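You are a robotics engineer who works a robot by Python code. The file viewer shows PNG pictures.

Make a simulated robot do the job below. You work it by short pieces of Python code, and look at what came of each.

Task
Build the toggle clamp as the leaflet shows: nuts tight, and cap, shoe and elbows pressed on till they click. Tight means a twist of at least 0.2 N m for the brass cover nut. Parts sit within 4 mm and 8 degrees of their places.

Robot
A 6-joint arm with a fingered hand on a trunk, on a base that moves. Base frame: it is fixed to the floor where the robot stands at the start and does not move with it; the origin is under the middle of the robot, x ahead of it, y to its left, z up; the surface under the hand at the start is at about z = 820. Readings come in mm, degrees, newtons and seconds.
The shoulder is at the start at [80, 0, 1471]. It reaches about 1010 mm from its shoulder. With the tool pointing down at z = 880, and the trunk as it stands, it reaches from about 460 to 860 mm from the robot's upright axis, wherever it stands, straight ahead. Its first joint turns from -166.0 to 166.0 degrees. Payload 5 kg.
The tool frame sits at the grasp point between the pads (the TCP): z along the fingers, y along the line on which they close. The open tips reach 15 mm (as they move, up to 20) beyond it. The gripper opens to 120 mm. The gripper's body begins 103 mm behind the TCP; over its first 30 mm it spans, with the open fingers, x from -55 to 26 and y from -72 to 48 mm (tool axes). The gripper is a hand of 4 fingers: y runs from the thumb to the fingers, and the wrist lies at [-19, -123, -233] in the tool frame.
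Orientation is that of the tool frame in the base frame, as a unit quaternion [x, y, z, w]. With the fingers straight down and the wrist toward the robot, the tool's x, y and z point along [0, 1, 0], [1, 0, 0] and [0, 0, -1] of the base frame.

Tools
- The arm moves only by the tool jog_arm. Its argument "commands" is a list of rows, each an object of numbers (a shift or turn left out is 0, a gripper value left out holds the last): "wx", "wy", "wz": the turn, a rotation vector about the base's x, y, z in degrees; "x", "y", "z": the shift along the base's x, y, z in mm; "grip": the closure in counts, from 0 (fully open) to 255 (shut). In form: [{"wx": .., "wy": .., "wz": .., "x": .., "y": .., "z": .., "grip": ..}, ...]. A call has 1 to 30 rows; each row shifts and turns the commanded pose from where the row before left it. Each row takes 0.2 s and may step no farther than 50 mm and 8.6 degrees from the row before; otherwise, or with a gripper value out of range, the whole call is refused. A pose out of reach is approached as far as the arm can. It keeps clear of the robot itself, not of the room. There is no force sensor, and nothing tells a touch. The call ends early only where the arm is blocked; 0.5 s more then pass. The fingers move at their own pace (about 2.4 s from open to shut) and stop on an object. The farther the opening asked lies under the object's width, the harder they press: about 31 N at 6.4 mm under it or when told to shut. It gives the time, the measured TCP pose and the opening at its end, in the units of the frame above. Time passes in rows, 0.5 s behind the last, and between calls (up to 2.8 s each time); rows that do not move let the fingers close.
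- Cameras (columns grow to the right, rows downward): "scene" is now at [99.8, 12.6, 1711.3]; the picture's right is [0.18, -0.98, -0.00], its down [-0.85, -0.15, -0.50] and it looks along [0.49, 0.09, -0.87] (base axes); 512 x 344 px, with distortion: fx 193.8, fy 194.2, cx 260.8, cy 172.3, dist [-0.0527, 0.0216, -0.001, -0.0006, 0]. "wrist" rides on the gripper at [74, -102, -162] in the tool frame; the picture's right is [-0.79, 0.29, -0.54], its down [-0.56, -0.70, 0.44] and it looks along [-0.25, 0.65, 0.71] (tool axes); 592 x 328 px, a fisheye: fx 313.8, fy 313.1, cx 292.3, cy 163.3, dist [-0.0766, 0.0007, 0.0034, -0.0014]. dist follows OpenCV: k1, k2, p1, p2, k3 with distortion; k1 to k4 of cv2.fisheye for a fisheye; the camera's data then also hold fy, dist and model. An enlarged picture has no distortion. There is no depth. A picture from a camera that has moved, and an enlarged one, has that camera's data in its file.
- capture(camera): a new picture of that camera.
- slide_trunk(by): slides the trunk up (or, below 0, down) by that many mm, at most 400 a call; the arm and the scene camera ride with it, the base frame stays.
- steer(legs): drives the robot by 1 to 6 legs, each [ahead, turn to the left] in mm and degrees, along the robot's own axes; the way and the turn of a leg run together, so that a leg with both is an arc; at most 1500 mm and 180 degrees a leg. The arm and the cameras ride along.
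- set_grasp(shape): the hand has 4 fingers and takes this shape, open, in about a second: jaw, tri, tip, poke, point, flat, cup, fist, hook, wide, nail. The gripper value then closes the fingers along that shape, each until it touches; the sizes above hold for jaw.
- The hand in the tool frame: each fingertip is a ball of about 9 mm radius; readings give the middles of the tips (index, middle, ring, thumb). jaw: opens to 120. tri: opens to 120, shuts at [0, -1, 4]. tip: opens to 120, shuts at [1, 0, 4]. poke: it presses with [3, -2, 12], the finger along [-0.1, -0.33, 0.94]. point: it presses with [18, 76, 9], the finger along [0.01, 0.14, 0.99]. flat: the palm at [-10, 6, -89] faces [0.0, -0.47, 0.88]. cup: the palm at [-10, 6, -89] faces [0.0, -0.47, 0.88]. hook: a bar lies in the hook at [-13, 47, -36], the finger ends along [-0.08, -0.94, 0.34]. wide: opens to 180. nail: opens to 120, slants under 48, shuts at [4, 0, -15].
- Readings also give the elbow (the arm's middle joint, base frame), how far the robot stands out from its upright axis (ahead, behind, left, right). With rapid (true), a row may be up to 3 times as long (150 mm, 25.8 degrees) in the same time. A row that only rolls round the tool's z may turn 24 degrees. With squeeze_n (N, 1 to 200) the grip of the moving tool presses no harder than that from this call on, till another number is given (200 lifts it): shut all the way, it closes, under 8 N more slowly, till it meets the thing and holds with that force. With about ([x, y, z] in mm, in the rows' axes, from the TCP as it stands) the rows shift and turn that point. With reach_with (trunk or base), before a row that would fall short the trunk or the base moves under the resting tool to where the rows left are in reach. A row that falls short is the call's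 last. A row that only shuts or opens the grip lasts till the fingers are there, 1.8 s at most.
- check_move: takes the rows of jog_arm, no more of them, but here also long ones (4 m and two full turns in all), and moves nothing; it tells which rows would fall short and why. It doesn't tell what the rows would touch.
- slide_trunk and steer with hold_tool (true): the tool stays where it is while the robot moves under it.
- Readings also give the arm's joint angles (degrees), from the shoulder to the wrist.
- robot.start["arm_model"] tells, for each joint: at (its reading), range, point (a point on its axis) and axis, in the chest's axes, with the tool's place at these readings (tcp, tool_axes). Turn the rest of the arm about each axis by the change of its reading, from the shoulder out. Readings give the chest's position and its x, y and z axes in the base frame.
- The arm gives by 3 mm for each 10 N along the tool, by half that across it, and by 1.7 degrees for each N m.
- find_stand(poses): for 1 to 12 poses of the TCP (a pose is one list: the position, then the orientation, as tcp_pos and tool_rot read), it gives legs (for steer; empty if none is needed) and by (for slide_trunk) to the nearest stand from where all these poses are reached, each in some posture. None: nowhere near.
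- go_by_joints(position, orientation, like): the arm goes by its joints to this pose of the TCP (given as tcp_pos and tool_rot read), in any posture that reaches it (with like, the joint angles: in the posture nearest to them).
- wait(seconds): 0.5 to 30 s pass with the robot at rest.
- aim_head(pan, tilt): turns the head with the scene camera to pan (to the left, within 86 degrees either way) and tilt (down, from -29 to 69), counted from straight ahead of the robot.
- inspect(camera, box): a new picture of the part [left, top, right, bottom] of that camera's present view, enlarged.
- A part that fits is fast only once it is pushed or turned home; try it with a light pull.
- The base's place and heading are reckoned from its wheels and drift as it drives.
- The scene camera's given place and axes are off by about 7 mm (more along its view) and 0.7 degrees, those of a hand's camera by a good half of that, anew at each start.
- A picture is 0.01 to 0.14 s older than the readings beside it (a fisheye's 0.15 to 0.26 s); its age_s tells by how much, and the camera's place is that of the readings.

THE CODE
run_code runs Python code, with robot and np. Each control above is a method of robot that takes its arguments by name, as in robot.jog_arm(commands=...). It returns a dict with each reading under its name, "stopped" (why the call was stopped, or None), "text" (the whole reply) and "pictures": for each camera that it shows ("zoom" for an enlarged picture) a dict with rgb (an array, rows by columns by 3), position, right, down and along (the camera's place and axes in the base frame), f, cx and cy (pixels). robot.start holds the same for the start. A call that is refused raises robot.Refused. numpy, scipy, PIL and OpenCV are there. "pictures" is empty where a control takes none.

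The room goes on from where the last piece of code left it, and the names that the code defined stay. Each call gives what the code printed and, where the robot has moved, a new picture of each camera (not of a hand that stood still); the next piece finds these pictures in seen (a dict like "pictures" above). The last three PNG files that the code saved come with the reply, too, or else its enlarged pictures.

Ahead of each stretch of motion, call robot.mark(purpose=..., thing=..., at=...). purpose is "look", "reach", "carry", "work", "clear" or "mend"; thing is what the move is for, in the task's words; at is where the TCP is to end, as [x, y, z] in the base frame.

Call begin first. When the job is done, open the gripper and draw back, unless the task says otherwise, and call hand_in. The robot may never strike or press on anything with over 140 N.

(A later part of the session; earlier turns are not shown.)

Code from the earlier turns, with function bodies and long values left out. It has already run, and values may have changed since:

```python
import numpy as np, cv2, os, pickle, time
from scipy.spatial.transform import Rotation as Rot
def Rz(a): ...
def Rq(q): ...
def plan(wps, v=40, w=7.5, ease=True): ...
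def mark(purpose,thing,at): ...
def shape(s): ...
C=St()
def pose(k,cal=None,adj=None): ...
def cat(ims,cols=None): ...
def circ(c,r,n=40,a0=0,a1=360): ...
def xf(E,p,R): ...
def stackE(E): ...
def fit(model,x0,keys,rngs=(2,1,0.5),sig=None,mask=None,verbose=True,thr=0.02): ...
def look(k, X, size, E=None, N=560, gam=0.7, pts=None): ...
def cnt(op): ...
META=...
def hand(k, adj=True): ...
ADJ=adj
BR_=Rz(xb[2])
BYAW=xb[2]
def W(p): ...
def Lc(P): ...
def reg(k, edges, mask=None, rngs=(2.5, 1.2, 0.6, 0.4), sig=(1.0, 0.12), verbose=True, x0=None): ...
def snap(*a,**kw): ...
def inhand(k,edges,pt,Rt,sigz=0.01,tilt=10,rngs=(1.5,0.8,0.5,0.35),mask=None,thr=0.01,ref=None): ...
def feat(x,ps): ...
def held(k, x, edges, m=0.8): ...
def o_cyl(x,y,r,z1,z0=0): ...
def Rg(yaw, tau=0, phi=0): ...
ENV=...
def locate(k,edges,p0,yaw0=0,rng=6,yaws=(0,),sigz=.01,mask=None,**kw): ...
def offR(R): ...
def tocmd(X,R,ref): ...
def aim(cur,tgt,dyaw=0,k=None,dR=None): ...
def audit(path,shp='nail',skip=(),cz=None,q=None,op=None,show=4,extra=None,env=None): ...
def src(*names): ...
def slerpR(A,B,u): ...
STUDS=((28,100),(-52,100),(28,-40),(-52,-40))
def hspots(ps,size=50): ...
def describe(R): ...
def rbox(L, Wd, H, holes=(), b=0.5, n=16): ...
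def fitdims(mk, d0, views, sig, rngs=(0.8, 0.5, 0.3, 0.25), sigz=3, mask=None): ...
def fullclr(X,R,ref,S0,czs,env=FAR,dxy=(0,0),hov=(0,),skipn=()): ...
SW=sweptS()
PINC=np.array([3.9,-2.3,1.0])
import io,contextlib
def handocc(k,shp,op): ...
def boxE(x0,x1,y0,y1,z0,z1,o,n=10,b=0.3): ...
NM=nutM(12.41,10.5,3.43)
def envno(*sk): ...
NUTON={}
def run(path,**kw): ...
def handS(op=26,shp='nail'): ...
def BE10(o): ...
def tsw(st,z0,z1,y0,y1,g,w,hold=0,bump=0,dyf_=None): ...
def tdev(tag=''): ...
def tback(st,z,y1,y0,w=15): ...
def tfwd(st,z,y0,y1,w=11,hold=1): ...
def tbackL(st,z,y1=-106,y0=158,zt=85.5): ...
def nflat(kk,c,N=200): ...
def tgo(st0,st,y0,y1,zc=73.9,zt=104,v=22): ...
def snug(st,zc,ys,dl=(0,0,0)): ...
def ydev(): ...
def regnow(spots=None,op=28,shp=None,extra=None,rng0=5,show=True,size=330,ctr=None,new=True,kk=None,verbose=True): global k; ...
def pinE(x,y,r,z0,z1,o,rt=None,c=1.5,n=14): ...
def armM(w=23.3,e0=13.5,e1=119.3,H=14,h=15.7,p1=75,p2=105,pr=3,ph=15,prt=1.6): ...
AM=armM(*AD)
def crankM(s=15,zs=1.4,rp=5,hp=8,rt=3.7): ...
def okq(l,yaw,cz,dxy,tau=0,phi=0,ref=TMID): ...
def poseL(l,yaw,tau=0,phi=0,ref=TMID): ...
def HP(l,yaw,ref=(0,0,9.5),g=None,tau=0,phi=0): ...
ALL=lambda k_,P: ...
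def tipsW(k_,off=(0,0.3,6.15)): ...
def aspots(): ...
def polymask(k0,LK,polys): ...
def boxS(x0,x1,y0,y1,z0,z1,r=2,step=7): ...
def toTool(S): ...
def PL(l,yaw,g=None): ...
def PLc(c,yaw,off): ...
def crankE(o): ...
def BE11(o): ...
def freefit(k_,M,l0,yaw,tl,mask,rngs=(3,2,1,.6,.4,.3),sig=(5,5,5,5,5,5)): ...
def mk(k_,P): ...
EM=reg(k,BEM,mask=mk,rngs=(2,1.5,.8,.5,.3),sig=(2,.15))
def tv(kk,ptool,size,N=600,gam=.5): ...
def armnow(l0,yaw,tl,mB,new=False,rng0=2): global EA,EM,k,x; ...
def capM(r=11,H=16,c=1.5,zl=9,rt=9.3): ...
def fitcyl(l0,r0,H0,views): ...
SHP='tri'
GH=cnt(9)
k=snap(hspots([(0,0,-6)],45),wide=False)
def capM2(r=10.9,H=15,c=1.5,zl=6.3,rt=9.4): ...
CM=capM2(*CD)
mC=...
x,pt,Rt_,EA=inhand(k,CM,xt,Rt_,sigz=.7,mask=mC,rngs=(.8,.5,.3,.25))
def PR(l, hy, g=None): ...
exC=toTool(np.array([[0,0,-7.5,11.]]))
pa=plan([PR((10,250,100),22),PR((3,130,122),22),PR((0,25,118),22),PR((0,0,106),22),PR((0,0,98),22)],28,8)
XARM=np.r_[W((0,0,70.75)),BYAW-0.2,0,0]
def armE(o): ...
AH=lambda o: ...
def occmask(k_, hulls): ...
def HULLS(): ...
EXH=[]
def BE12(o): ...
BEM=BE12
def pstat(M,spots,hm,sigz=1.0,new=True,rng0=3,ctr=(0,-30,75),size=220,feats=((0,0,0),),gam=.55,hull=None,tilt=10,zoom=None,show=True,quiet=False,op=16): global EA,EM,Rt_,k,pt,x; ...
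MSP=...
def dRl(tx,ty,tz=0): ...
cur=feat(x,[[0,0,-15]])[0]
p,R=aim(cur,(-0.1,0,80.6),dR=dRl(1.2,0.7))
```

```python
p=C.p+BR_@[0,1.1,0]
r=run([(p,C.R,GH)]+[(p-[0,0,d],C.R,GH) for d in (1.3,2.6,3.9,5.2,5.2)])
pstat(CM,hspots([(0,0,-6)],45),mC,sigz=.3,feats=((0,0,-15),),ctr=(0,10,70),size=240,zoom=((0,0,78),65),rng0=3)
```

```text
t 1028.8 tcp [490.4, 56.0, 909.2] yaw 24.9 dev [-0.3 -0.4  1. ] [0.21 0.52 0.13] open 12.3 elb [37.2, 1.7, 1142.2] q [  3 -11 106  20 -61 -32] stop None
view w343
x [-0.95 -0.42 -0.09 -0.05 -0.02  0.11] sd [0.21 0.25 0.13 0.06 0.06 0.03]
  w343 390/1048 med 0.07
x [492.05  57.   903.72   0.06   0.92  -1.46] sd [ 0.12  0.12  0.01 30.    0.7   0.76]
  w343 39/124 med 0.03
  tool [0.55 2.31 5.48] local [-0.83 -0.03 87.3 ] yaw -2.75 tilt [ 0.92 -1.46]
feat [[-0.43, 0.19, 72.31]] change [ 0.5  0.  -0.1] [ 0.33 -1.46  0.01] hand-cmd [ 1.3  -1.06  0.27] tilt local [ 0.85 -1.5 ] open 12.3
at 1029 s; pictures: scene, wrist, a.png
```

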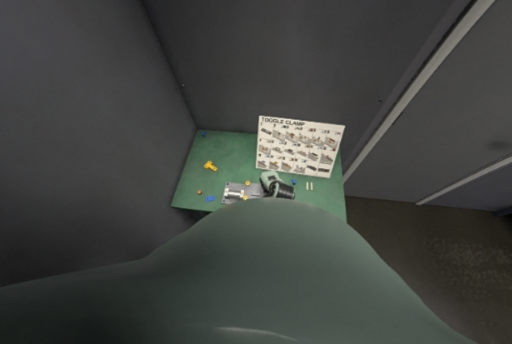

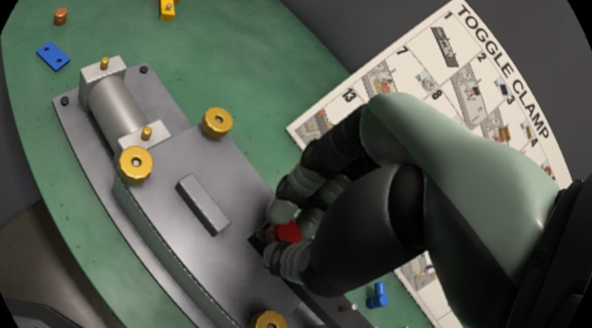

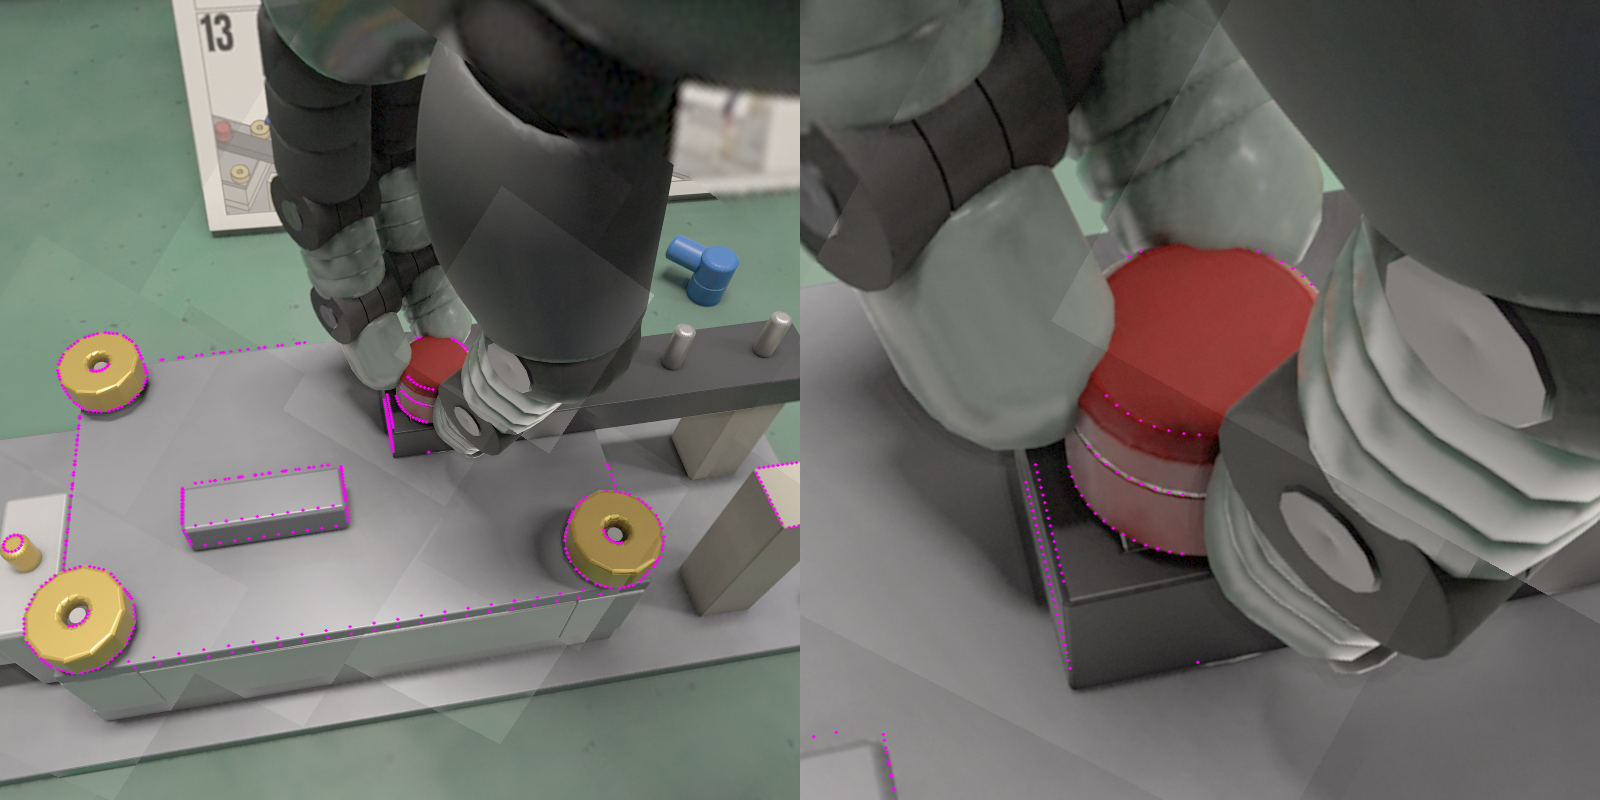

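```python
GP=cnt(5); p=C.p.copy()
r=run([(p,C.R,GP)]+[(p-[0,0,d],C.R,GP) for d in (1.3,2.6,4,4)],squeeze_n=22)
print(C.r['fingertips'])
pstat(CM,hspots([(0,0,-6)],45),mC,sigz=1.0,feats=((0,0,-15),),ctr=(0,10,70),size=240,zoom=((0,0,78),65),rng0=3)
```

```text
t 1030.0 tcp [490.4, 55.9, 907.0] yaw 24.7 dev [-0.3 -0.5  2.8] [ 0.31  0.46 -0.03] open 11.1 elb [37.2, 1.7, 1142.2] q [  3 -11 106  20 -61 -32] stop None
[[10.9, 11.1, 4.0], [-12.3, 15.7, 3.8], [-32.4, -5.5, -77.6], [0.7, -15.0, 2.7]]
view w344
x [-0.79 -1.11  0.59  0.01 -0.02  0.17] sd [0.2  0.24 0.13 0.06 0.06 0.03]
  w344 368/1048 med 0.07
x [493.33  56.69 902.28   0.07   0.79   0.44] sd [ 0.11  0.14  0.01 30.    0.77  0.75]
  w344 37/124 med 0.03
  tool [0.07 3.1  5.33] local [ 0.44 -0.4  85.87] yaw -2.75 tilt [0.79 0.44]
feat [[0.34, -0.18, 70.87]] change [-0.49  0.79 -0.15] [1.93 0.62 0.02] hand-cmd [ 1.66 -1.27  2.65] tilt local [0.82 0.41] open 11.1
at 1030 s; pictures: scene, wrist, a.png
```

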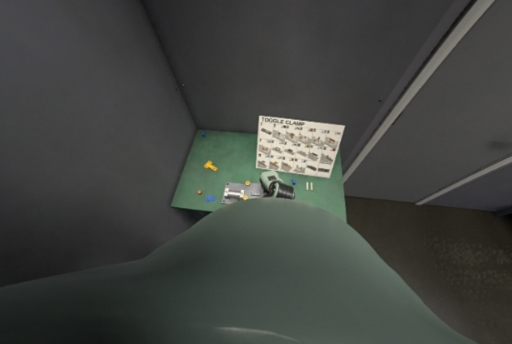

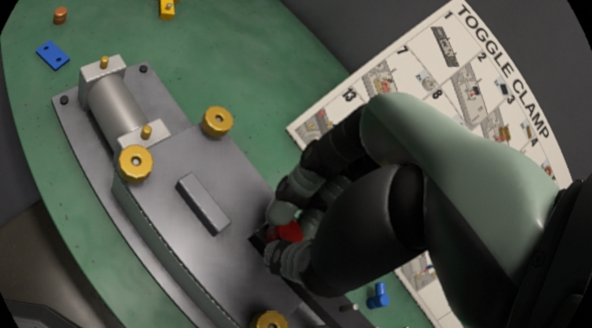

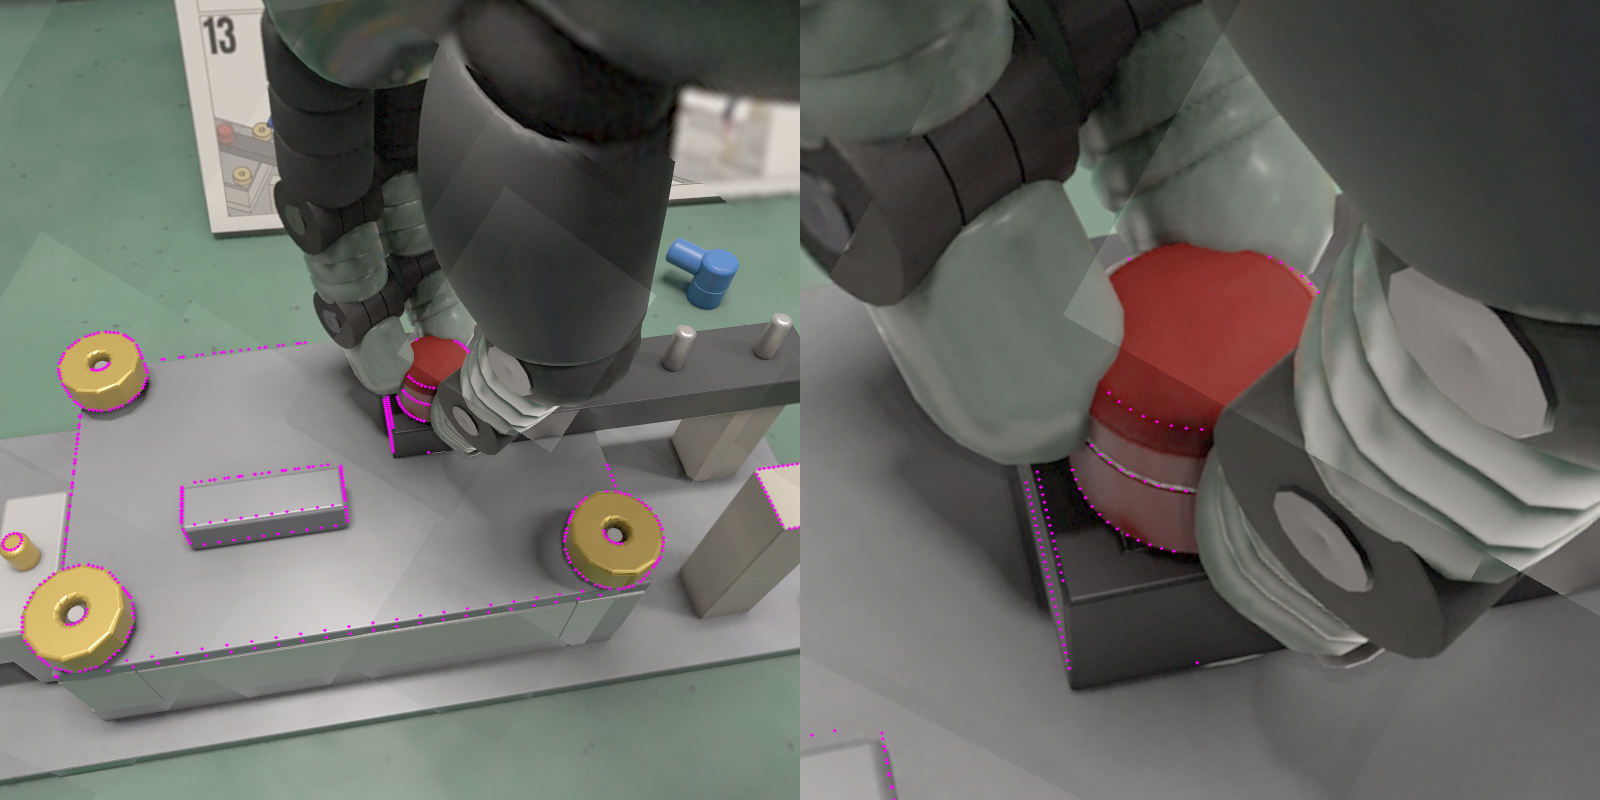

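```python
p=C.p.copy()
r=run([(p-[0,0,d],C.R,GP) for d in (1.5,3,4,4)],squeeze_n=28)
print(C.r['fingertips'])
pstat(CM,hspots([(0,0,-6)],45),mC,sigz=1.0,feats=((0,0,-15),),ctr=(0,10,70),size=240,zoom=((0,0,78),65),rng0=3,quiet=True,show=False)
def ray0(x_,c=(0,0),kk=None,H=15):
    # height of the part's bottom if its axis is on the pin
    o=Lc(pose(kk or k)[0]); b=feat(x_,[[0,0,-H]])[0]; d=b-o; s=((np.array(c)-o[:2])@d[:2])/(d[:2]@d[:2]); return (o+d*s).round(2)
print(ray0(x)); i1=look(k,W((0,0,78)),55,None,N=600)
p=C.p.copy()
r=run([(p+[0,0,d],C.R,GP) for d in (3,6,8,10,11.5,11.5)])
pstat(CM,hspots([(0,0,-6)],45),mC,sigz=1.5,feats=((0,0,-15),),ctr=(0,10,70),size=240,zoom=((0,0,78),65),rng0=3,quiet=True,show=False)
print(ray0(x)); cat([i1,look(k,W((0,0,78)),55,None,N=600)]).save('a.png')
```

```text
t 1030.9 tcp [490.6, 56.1, 906.0] yaw 24.8 dev [-0.1 -0.3  5.8] [ 0.29  0.2  -0.03] open 10.4 elb [37.2, 1.7, 1142.2] q [  3 -11 106  20 -60 -32] stop None
[[10.9, 11.1, 4.0], [-10.6, 15.3, 3.9], [-32.4, -5.5, -77.6], [0.1, -14.3, 2.9]]
view w345
x [493.53  57.06 901.67  -0.01   1.26   0.96] sd [ 0.11  0.14  0.01 30.    0.78  0.68]
  w345 40/124 med 0.04
  tool [1.1  2.64 4.32] local [ 0.65 -0.05 85.25] yaw -2.82 tilt [1.26 0.96]
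feat [[0.42, 0.3, 70.26]] change [ 1.03 -0.46 -1.01] [0.47 0.77 0.01] hand-cmd [ 2.71 -1.62  5.04] tilt local [1.31 0.9 ] open 10.4
[ 0.09  0.37 70.72]
t 1032.5 tcp [489.4, 55.3, 908.2] yaw 24.7 dev [-1.3 -1.1 -3.5] [ 0.22  0.52 -0.03] open 9.5 elb [38.9, 1.0, 1143.0] q [  3 -11 106  20 -62 -32] stop None
view w346
x [491.52  57.43 904.9   -0.13   6.71  -4.03] sd [ 0.16  0.2   0.01 30.    1.32  1.04]
  w346 33/124 med 0.06
  tool [0.56 2.31 3.96] local [-1.33  0.43 88.48] yaw -2.94 tilt [ 6.71 -4.03]
feat [[-0.19, 2.12, 73.62]] change [-0.53 -0.33 -0.36] [-7.25  2.81  0.43] hand-cmd [ 0.82 -0.62 -3.56] tilt local [ 6.5  -4.36] open 9.5
[ 0.45  1.98 72.74]
at 1033 s; pictures: scene, wrist, a.png
```

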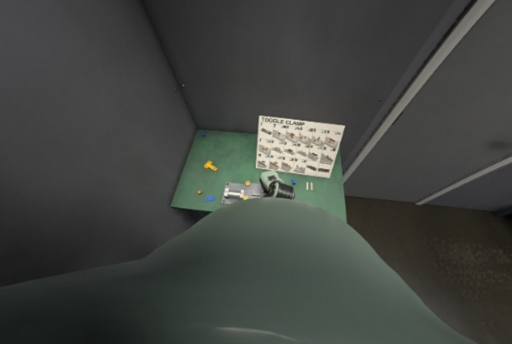

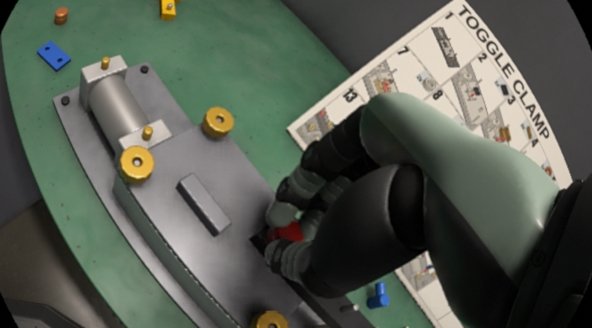

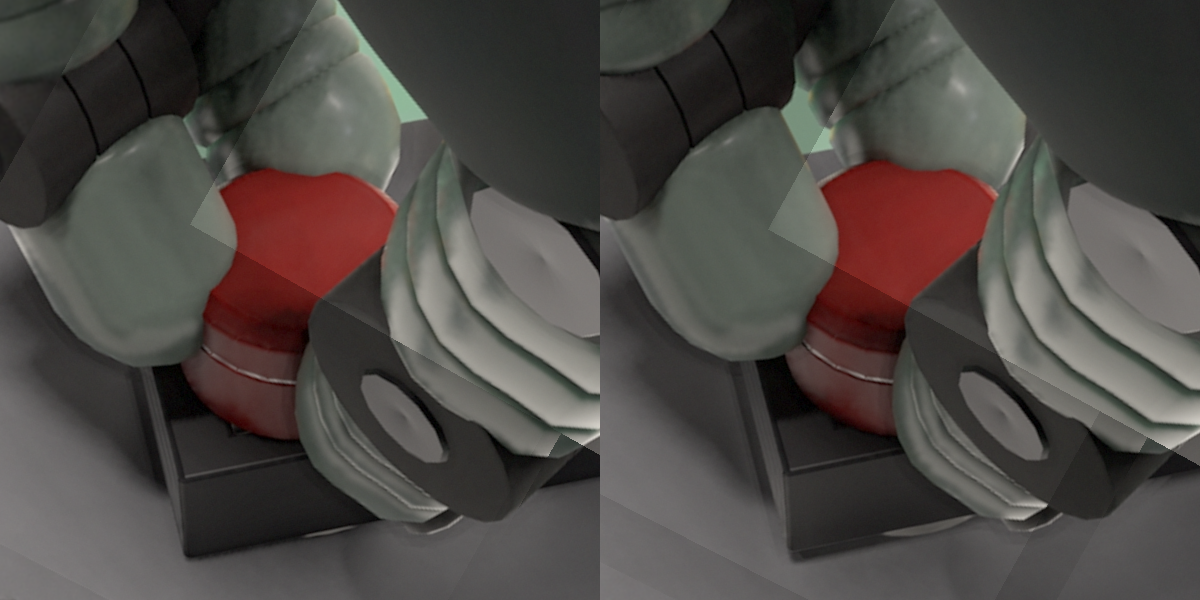

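```python
mark('clear','red cap',C.p+[0,0,30])
p=C.p-[0,0,4.2]
r=run([(p+[0,0,1.5],C.R,GP),(p,C.R,GP),(p,C.R,cnt(30))],squeeze_n=12)
R2=Rg(22+BYAW)
r=run([(p+[0,0,z],slerpR(C.R,R2,min(1,z/30)) if False else C.R,cnt(30)) for z in (4,12,22,32,32)])
k=snap([(W((0,0,78)),50),(W((0,-90,75)),70),(W((0,-50,68)),150)]+MSP,wide=True); kD=k
oc=occmask(k,HULLS()); ho=handocc(k,'tri',30)
EM=reg(k,BE10,mask=lambda k_,P: oc(k_,P)&ho(k_,P),rngs=(3,1.5,.8,.5,.3),sig=(2,.15))
x,E=freefit(k,CM,(0,0,86),0,(0,0),ho,rngs=(1,.6,.4,.3),sig=(5,5,.3,.01,5,5)); print(ray0(x))
cat([look(k,W((0,0,78)),55,E,N=700),look(k,W((0,-50,68)),170,None,N=700)]).save('a.png')
```

```text
t 1034.4 tcp [490.4, 54.7, 908.4] yaw 24.7 dev [-0.3 -1.7  0.9] [ 0.22  0.52 -0.03] open 29.8 elb [39.8, -2.3, 1144.8] q [  3 -11 106  20 -61 -32] stop None
t 1035.7 tcp [489.0, 55.0, 939.4] yaw 24.7 dev [-1.7 -1.4 -0.1] [ 0.22  0.52 -0.03] open 29.5 elb [39.8, -2.3, 1144.8] q [  3 -11 111  19 -66 -30] stop None
view w347
x [-2.31 -1.15 -0.96  0.07 -0.66  0.16] sd [0.18 0.25 0.12 0.05 0.05 0.03]
  w347 404/684 med 0.10
x [493.28  56.77 902.26   2.81   0.59   0.53] sd [0.18 0.06 0.28 0.01 0.45 0.43]
  w347 85/124 med 0.07
  local [ 0.39 -0.32 85.85] yaw 0.00 tilt [0.61 0.5 ]
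[-0.02 -0.09 71.31]
at 1036 s; pictures: scene, wrist, a.png
```

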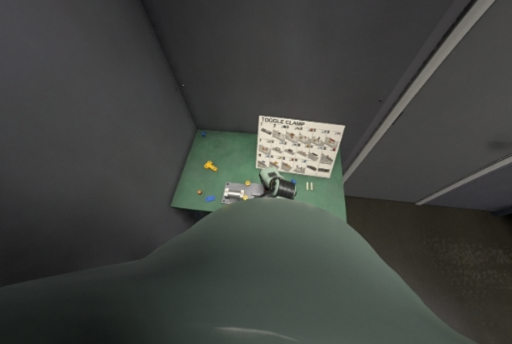

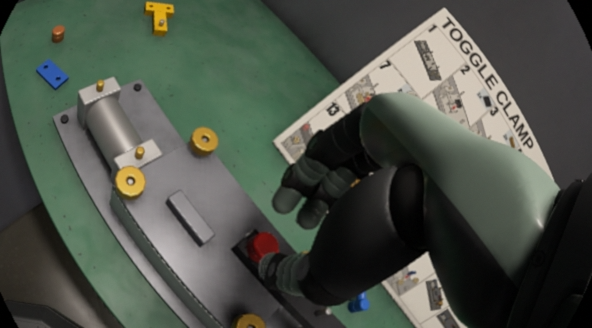

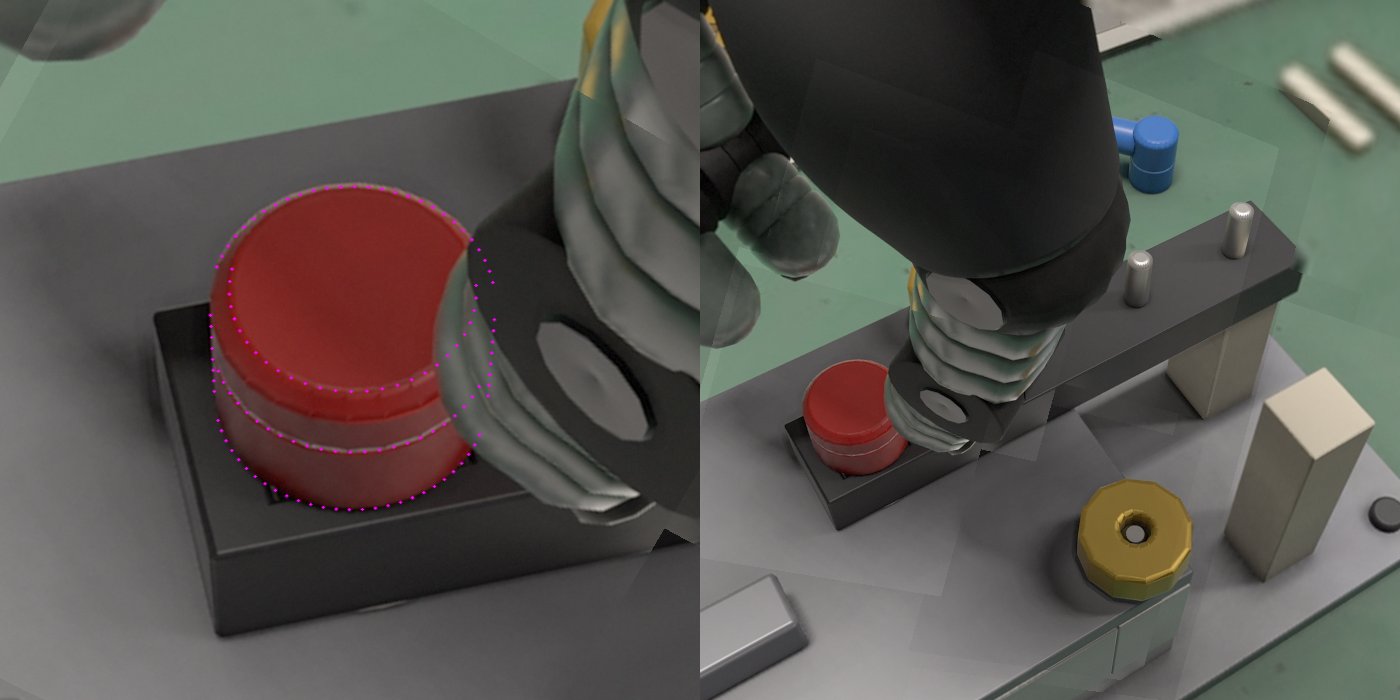

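```python
import types
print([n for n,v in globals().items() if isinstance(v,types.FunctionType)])
print({n:globals()[n] for n in ('PINC','BALLT','TMID','OFF') if n in globals()})
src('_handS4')
# nail picks so far
for kk in META:
    r_=META[kk].get('r',META[kk])
    if isinstance(r_,dict) and r_.get('shape')=='nail' and kk.startswith('w'):
        R_=Rq(r_['tool_rot']); print(kk,r_['t'],np.round(Lc(np.array(r_['tcp_pos']))-[0,-3,0],1),describe(R_),r_['opening'],[f for f in r_['fingertips'] if f[2]>-30])
```

```text
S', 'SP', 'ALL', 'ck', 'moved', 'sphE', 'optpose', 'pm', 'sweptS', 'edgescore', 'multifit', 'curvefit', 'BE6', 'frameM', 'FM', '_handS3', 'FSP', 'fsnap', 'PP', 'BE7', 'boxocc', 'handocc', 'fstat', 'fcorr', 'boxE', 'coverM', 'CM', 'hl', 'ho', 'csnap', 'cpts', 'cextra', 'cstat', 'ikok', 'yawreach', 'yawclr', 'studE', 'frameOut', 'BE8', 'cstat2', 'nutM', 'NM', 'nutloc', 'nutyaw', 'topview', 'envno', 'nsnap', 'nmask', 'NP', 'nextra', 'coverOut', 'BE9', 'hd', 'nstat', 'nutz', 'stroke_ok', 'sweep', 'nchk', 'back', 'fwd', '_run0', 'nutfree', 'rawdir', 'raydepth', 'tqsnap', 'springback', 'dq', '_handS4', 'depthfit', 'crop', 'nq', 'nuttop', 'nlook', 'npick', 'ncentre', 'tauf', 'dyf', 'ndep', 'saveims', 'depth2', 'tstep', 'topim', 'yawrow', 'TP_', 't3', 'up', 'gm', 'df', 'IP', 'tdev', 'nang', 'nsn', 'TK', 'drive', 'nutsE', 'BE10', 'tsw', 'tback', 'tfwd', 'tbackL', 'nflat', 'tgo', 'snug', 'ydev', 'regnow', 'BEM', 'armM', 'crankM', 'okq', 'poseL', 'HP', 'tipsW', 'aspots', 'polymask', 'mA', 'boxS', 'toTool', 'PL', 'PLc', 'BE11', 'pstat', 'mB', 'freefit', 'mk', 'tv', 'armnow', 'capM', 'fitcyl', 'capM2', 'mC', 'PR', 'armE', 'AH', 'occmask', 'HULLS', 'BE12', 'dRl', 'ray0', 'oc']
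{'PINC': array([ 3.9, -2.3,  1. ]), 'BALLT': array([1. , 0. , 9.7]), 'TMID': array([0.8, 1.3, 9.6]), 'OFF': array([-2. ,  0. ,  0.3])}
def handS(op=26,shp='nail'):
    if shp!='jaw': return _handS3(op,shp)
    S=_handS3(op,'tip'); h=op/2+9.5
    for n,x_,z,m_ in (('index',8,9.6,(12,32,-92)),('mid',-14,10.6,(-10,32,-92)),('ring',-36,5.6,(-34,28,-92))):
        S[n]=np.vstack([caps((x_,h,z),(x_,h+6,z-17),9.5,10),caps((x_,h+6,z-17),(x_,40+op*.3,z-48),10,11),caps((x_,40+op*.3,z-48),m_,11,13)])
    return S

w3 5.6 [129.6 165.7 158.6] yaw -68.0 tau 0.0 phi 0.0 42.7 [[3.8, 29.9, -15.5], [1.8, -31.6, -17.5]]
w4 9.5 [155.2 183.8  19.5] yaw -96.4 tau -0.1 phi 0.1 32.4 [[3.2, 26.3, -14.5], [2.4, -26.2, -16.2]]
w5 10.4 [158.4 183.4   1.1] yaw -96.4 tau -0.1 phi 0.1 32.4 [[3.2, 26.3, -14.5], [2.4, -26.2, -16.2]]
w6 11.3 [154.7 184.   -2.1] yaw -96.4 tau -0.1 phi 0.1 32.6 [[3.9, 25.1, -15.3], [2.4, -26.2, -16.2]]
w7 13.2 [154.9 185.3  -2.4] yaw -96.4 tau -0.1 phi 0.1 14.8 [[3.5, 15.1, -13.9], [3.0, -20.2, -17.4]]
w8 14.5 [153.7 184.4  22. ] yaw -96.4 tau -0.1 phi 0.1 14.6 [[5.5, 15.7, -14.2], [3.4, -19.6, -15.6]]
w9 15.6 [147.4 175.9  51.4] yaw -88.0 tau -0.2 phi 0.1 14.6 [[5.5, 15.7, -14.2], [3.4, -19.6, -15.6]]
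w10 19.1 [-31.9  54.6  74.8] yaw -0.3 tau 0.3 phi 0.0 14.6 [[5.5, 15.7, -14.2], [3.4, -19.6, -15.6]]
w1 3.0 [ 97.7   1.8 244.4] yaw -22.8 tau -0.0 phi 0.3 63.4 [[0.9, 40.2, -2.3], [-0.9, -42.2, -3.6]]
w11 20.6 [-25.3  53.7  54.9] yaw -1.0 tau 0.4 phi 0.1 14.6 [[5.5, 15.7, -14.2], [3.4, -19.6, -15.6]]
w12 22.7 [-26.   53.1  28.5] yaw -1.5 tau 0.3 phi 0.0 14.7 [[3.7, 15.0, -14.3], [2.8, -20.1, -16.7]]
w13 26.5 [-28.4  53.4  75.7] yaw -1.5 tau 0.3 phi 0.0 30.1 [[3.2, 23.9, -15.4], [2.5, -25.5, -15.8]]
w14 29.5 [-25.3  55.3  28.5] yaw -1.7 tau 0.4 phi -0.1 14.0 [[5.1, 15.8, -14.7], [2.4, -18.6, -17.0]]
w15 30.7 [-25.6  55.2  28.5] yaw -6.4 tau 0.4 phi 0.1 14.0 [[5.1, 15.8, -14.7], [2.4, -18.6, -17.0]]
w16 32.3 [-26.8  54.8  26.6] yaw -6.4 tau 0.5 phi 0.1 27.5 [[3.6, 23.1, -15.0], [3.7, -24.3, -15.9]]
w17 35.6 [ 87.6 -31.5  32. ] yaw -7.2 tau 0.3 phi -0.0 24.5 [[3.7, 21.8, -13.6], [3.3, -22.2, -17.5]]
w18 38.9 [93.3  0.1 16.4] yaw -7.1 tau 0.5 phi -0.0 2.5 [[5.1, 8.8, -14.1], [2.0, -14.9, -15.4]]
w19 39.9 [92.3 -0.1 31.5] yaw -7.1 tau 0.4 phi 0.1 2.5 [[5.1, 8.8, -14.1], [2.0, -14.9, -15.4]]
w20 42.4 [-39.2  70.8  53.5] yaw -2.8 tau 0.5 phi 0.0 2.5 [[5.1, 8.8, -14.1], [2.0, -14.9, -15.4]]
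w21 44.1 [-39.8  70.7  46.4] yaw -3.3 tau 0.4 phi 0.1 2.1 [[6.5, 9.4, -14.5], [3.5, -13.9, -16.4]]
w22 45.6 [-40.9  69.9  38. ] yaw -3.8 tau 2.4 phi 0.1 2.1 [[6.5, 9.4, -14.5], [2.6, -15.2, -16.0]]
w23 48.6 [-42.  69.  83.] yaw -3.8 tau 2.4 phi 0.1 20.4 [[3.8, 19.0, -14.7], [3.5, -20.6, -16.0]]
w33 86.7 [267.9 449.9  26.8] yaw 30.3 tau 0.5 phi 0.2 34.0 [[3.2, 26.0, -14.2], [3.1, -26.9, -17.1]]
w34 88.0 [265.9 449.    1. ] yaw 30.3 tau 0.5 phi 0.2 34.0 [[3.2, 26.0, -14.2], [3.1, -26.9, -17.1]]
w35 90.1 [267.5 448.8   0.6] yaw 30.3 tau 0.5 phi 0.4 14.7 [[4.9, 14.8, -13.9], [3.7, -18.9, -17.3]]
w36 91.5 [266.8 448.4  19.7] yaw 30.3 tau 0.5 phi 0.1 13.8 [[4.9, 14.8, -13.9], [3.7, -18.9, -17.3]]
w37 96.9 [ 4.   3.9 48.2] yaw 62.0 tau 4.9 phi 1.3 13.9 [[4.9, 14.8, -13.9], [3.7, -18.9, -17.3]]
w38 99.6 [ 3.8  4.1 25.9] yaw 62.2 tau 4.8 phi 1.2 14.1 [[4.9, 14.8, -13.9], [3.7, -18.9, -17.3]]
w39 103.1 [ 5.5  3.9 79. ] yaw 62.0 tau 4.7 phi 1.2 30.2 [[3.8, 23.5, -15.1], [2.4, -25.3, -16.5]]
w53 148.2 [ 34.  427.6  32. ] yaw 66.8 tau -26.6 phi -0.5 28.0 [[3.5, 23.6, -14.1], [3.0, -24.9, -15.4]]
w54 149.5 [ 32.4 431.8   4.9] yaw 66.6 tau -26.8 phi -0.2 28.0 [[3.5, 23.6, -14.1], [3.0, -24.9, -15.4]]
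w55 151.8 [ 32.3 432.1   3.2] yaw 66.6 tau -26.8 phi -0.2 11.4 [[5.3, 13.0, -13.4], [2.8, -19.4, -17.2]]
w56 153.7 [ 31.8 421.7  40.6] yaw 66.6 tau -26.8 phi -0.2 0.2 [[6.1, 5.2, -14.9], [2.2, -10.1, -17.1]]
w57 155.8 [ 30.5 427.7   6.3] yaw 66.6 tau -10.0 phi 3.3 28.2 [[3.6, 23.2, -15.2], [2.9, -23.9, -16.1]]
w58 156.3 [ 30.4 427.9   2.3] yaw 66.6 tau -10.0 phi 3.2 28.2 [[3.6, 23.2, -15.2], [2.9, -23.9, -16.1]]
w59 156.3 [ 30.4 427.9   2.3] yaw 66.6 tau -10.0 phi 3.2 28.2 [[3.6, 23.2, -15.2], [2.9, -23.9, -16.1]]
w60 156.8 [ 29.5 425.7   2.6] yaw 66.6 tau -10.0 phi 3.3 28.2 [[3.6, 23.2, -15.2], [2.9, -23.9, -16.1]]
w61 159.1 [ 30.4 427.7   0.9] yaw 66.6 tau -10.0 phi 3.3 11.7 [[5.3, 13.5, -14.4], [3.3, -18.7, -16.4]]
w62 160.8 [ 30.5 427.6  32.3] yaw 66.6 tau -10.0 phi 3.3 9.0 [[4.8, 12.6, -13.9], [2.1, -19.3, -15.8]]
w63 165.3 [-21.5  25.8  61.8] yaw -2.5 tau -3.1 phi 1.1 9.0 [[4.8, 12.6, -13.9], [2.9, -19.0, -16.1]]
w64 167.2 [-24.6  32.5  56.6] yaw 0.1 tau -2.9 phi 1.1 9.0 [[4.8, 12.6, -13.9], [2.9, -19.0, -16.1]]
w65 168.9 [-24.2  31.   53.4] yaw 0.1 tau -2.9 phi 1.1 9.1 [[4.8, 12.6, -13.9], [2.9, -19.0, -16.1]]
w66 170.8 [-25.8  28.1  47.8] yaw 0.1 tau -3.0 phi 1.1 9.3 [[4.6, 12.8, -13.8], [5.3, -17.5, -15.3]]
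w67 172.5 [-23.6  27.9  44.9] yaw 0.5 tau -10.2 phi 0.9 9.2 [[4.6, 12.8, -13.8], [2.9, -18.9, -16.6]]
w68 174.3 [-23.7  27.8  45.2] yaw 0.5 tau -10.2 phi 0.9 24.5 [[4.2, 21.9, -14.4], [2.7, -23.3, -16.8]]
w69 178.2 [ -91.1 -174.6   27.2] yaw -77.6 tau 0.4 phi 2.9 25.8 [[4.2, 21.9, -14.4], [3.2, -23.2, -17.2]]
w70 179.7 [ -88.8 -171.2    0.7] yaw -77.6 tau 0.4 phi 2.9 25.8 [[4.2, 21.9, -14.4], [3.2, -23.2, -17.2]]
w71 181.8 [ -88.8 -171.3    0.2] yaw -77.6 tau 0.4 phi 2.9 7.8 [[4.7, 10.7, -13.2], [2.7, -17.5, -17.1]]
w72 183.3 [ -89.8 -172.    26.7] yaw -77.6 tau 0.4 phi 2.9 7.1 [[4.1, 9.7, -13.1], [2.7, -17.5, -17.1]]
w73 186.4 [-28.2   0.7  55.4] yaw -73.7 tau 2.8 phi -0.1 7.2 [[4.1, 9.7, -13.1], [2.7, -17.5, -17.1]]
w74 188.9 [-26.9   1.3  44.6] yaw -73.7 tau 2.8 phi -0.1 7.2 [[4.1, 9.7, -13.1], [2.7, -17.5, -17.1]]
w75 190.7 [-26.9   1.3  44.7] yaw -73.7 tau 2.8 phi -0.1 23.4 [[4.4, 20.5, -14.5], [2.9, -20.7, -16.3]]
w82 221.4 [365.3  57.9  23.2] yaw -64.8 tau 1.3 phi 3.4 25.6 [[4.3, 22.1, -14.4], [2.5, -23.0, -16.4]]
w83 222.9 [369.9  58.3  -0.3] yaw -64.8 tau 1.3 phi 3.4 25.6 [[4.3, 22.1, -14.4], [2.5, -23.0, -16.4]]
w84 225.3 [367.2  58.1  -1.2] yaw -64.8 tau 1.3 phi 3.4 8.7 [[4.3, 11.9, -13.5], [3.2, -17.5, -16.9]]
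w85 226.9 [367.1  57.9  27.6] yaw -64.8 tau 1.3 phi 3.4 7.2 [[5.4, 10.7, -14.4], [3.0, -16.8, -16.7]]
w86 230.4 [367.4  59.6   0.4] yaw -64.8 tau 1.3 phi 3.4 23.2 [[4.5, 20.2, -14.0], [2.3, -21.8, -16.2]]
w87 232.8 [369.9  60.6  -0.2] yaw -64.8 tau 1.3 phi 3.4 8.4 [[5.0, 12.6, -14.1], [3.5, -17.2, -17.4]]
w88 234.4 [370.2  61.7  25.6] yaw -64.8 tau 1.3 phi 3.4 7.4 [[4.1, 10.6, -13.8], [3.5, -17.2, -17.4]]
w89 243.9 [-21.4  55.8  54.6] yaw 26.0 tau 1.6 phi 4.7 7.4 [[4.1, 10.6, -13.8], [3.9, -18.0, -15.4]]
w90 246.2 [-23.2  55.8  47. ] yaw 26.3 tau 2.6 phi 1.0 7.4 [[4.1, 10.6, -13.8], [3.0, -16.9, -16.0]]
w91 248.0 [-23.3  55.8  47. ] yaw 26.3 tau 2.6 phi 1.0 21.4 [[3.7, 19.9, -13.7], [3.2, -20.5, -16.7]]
at 1036 s; pictures: none, as the robot has not moved
```

```python
cat([tv(kk,(3.5,-2,0),70,N=480,gam=.6) for kk in ('w83','w87','w88','w90','w6','w7','w8','w35')],4).save('a.png')
def shimM(L=48,Wd=24,H=5,d=7,s=15): return rbox(Wd,L,H,holes=[(0,s,d),(0,-s,d)],b=0.4)
xs={}
for kk in ('w338','w339','w340','w327'):
    x_,xt,E=locate(kk,shimM(),W((-52,294,5)),BYAW+20,rng=6,yaws=(-4,-2,0,2,4),mask=ALL); xs[kk]=x_
m,x0,sg,ks=fitdims(shimM,[48,24,5,7,15],xs,[1,1,1,1,.01],sigz=1.5)
xx=fit(m,x0,ks,rngs=(.8,.5,.3,.25),sig=sg,mask=ALL,thr=.01); SD=xx[:5]; print(SD.round(2),[(Lc(xx[5+4*i:8+4*i]).round(1).tolist(),round(xx[8+4*i]-BYAW,1)) for i in range(len(ks))])
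cat([look(kk,xx[5+4*i:8+4*i],66,m(xx,kk),N=480) for i,kk in enumerate(ks)]).save('b.png')
```

```text
x [425.03 350.38 821.41  23.41  -0.    -0.  ] sd [0.04 0.03 0.01 0.13 0.   0.  ]
  w338 152/164 med 0.06
  local [-53.37 296.28   5.  ] yaw 20.60 tool [ 47.82 -50.27  39.93]
x [424.13 350.6  821.41  23.39   0.    -0.  ] sd [0.04 0.04 0.01 0.16 0.   0.  ]
  w339 161/164 med 0.12
  local [-54.25 296.55   5.  ] yaw 20.58 tool [ 45.02 -49.9   17.05]
x [424.37 349.88 821.41  23.23   0.    -0.  ] sd [0.05 0.05 0.01 0.2  0.   0.  ]
  w340 116/164 med 0.08
  local [-54.05 295.82   5.  ] yaw 20.42 tool [ 44.74 -51.31  50.08]
x [424.39 348.98 821.41  23.72  -0.    -0.  ] sd [0.05 0.03 0.01 0.14 0.   0.  ]
  w327 161/164 med 0.05
  local [-54.08 294.92   5.  ] yaw 20.90 tool [145.82 125.82 138.52]
x [ 47.49  23.51   5.42   7.33  15.   424.43 350.43 823.66  23.32 424.32 350.32 820.93  23.44 425.04 349.18 818.67  23.43 424.44 348.65 822.02  23.64] sd [0.1  0.06 0.12 0.06 0.01 0.12 0.03 0.44 0.12 0.13 0.04 0.4  0.12 0.13 0.04 0.5  0.14 0.17 0.42 0.57 0.12]
  w338 151/164 med 0.05; w339 164/164 med 0.04; w340 164/164 med 0.05; w327 164/164 med 0.03
[47.49 23.51  5.42  7.33 15.  ] [([-54.0, 296.4, 7.2], np.float64(20.5)), ([-54.1, 296.3, 4.5], np.float64(20.6)), ([-53.4, 295.1, 2.3], np.float64(20.6)), ([-54.0, 294.6, 5.6], np.float64(20.8))]
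at 1036 s; pictures: a.png, b.png
```

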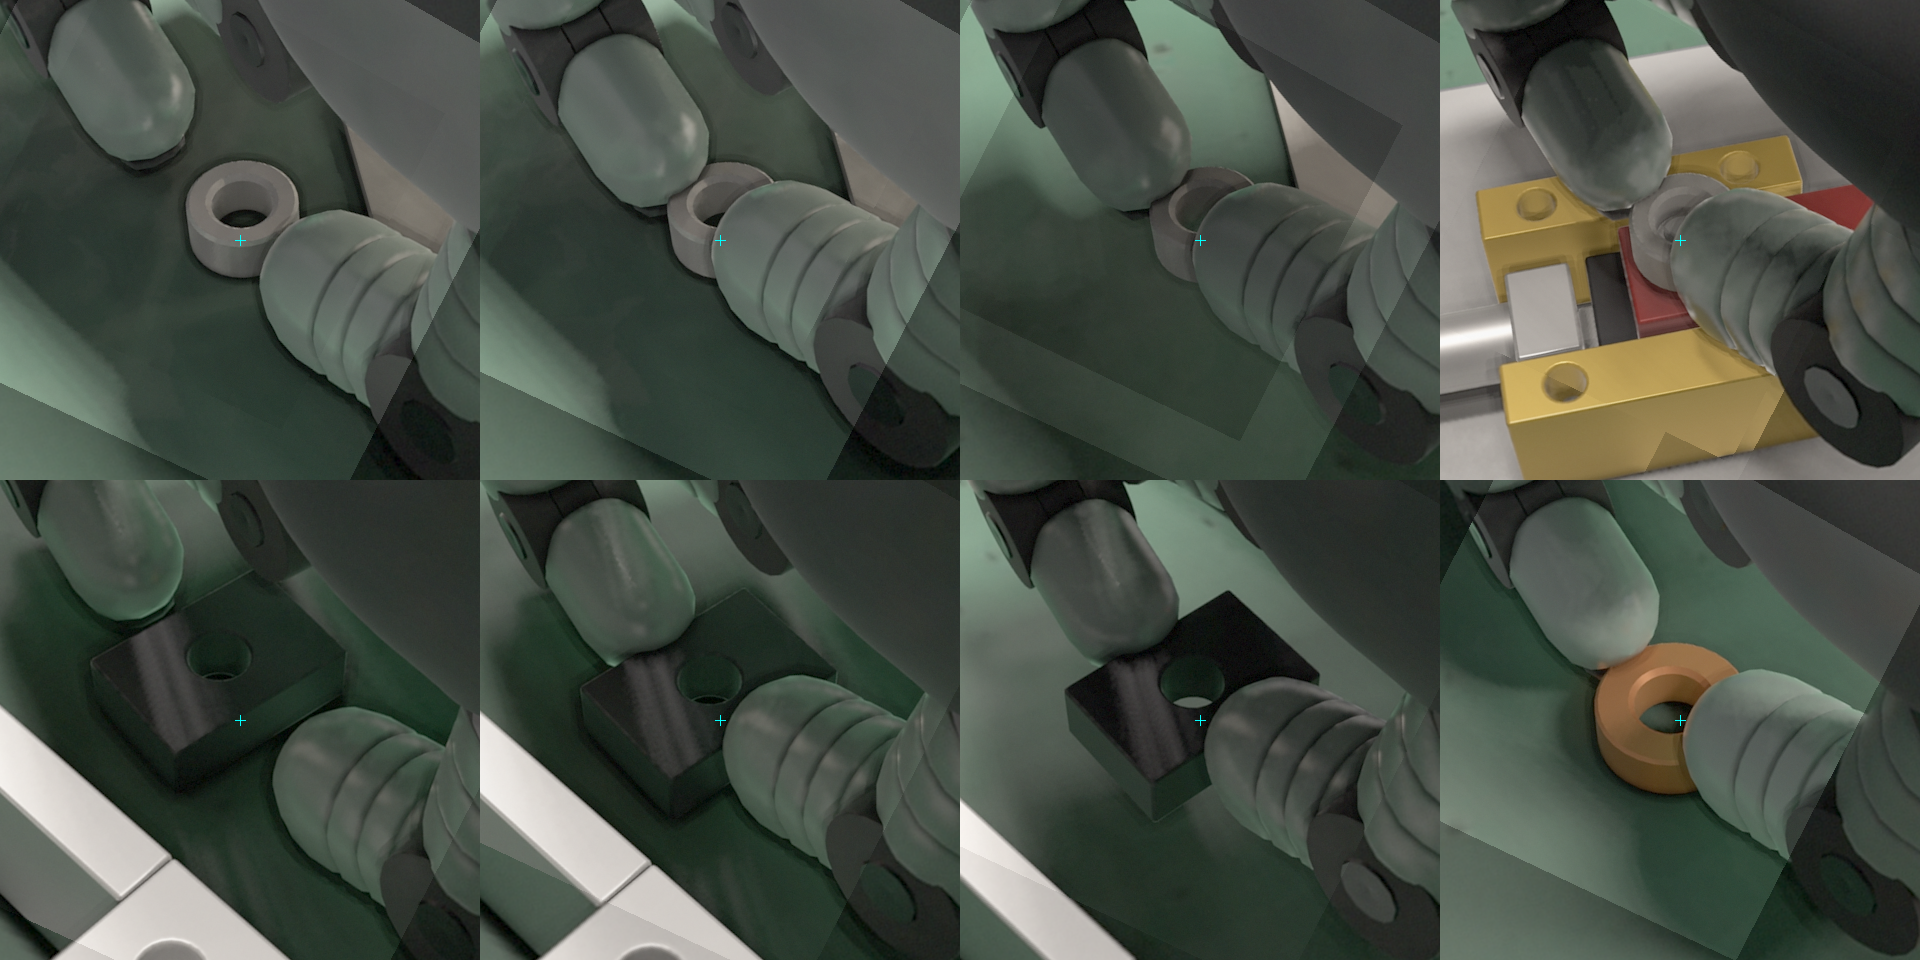

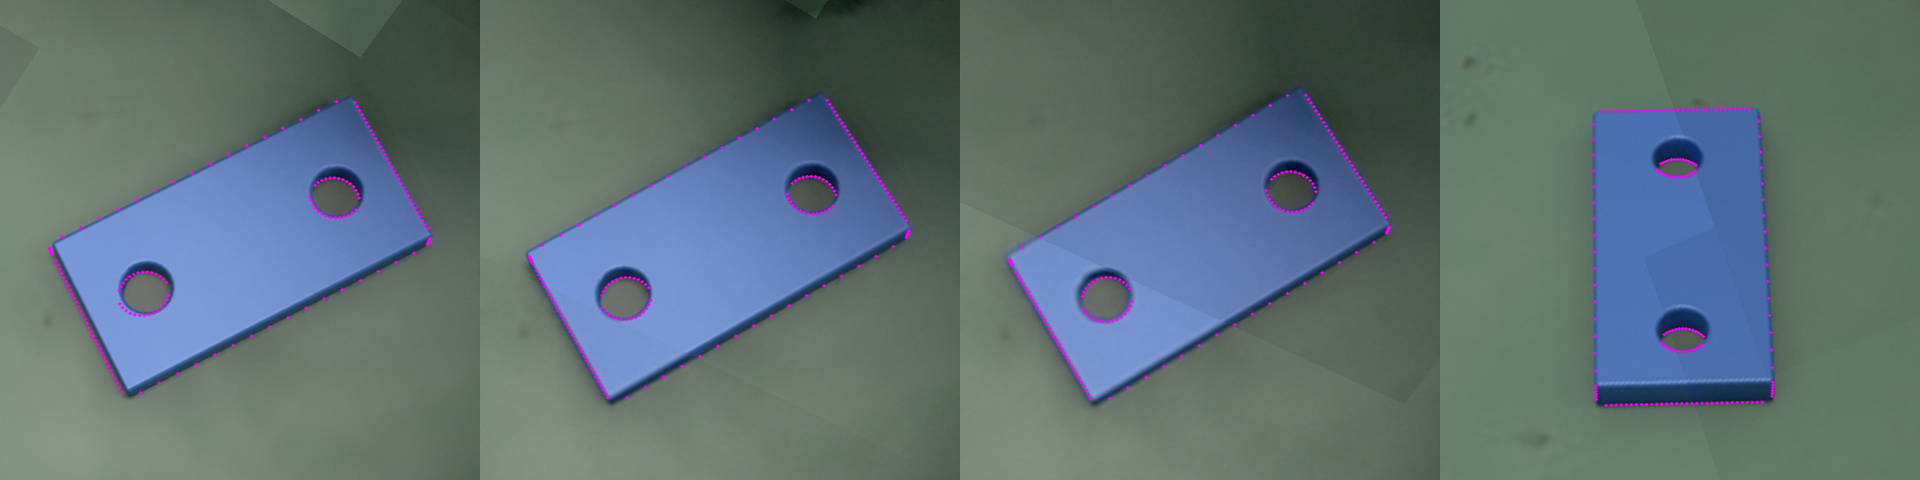

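```python
SM=shimM(47.7,23.7,5.2,7.2,15); SHIM=(-54,296); ENV['capon']=o_cyl(0,0,11,86)
print(fullclr(C.p+offR(C.R),C.R,np.zeros(3),SW,(),env=ENV))
SN=handS(32,'nail')
for ph in (0,3):
    print(ph,fullclr(W((*SHIM,0)),Rg(20.6+BYAW,0,ph),PINC,SN,(1551,),env=envno('shim','table')))
    for op in (19,28): print(op,fullclr(W((0,-90,70.75)),Rg(BYAW,0,ph),PINC,handS(op,'nail'),(1551,),env=envno('arm')), okq((0,-90,95),0,1551,(0,0),0,ph,PINC)[1].round())
print(np.round(SN['thumb'][:14],1)); print(np.round(SN['index'][:10],1))
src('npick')
```

```text
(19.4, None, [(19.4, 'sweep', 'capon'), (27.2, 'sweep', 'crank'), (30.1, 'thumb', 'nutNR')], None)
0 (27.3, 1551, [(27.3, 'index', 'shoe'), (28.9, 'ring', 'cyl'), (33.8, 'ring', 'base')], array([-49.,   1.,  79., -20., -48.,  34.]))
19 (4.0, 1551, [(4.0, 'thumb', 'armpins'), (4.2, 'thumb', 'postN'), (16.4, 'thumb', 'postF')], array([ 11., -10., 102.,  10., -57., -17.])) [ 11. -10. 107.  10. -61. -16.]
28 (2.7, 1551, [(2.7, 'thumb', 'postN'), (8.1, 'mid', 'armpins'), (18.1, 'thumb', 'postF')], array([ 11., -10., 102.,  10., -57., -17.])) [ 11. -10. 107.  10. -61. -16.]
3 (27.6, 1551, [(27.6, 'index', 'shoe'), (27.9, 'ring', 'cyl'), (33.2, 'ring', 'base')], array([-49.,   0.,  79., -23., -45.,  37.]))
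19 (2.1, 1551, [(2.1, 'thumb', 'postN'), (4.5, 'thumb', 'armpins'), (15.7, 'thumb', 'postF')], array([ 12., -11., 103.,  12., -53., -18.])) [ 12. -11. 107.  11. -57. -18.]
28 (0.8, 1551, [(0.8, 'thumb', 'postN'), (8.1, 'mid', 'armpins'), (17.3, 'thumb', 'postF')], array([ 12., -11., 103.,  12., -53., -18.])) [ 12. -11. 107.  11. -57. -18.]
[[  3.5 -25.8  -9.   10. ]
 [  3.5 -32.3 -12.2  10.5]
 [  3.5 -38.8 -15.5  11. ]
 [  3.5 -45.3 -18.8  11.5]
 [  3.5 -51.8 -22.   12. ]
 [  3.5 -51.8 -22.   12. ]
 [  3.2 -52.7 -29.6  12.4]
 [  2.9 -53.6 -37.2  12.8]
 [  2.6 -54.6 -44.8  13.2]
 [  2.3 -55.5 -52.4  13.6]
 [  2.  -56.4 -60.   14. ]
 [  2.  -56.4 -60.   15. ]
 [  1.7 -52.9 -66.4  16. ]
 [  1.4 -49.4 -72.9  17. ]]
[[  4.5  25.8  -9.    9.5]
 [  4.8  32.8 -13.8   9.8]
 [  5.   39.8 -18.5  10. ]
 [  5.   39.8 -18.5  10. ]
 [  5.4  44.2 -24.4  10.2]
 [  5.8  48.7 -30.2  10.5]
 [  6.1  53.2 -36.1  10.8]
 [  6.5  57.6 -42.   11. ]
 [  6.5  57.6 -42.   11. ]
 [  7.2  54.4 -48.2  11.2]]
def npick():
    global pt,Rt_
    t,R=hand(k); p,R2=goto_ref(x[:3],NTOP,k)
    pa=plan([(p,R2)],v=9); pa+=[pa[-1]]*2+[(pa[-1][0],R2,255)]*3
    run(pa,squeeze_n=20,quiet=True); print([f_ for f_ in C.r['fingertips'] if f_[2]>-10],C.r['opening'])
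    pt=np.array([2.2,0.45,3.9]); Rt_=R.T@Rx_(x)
at 1036 s; pictures: none, as the robot has not moved
```

```python
mark('reach','blue shim',W((*SHIM,0)))
shape('nail'); SHP='nail'
GN=cnt(32)
wps=[HP((-20,120,125),22,PINC,GN,0,1),HP((-48,270,95),21,PINC,GN,0,2),HP((*SHIM,50),20.6,PINC,GN,0,2.3),HP((*SHIM,20),20.6,PINC,GN,0,2.3)]
pa=plan(wps,32,8); audit(pa,'nail',op=32,show=4); audit(pa[:6],'nail',op=100,show=3)
r=run(pa+[pa[-1]]*3)
print(C.r['fingertips'],C.r['opening'])
k=snap([(W((*SHIM,3)),75),(W((-28,357,8)),45),(W((140,345,8)),100)],wide=True); kS=k
ho=handocc(k,'nail',32)
x,xt,E=locate(k,SM,W((*SHIM,5)),BYAW+20.6,rng=5,yaws=(-2,0,2),mask=ho)
cat([look(k,x[:3],90,E,N=700)]).save('a.png')
```

```text
nail 111.8 [[0.6, 66.4, 3.9], [-11.7, -3.4, -49.8], [-33.2, -9.1, -66.0], [0.4, -67.8, 3.1]]
margins [114.5  54.6  34.9 142.4  50.2 136.8] err 0.00 max step [5.5 1.9 5.7 3.7 3.7 6. ]
rows 14 [(14.1, 'thumb', 'shim', 13), (19.0, 'thumb', 'table', 13), (30.9, 'ring', 'cyl', 13), (31.8, 'index', 'shoe', 13)]
margins [136.7  54.6  34.9 147.5  50.2 145.2] err 0.00 max step [5.5 0.7 1.5 3.7 1.1 6. ]
rows 6 [(32.3, 'thumb', 'nutNL', 4), (35.3, 'thumb', 'nutNR', 0), (36.1, 'index', 'nutFL', 2)]
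t 1040.5 tcp [429.1, 346.2, 837.3] yaw 23.4 dev [-0.9 -1.1  0.4] [0.43 0.4  0.01] open 31.5 elb [100.4, 23.2, 1143.2] q [-49  -1  84 -21 -49  35] stop None
[[4.4, 24.7, -14.6], [-10.7, -3.6, -55.1], [-33.7, -8.8, -65.0], [3.0, -25.5, -16.6]] 31.5
view w348
x [424.35 349.01 821.41  23.4   -0.     0.  ] sd [0.05 0.03 0.01 0.17 0.   0.  ]
  w348 100/164 med 0.02
  local [-54.11 294.95   5.  ] yaw 20.59 tool [ 3.62 -3.68 15.56]
at 1041 s; pictures: scene, wrist, a.png
```

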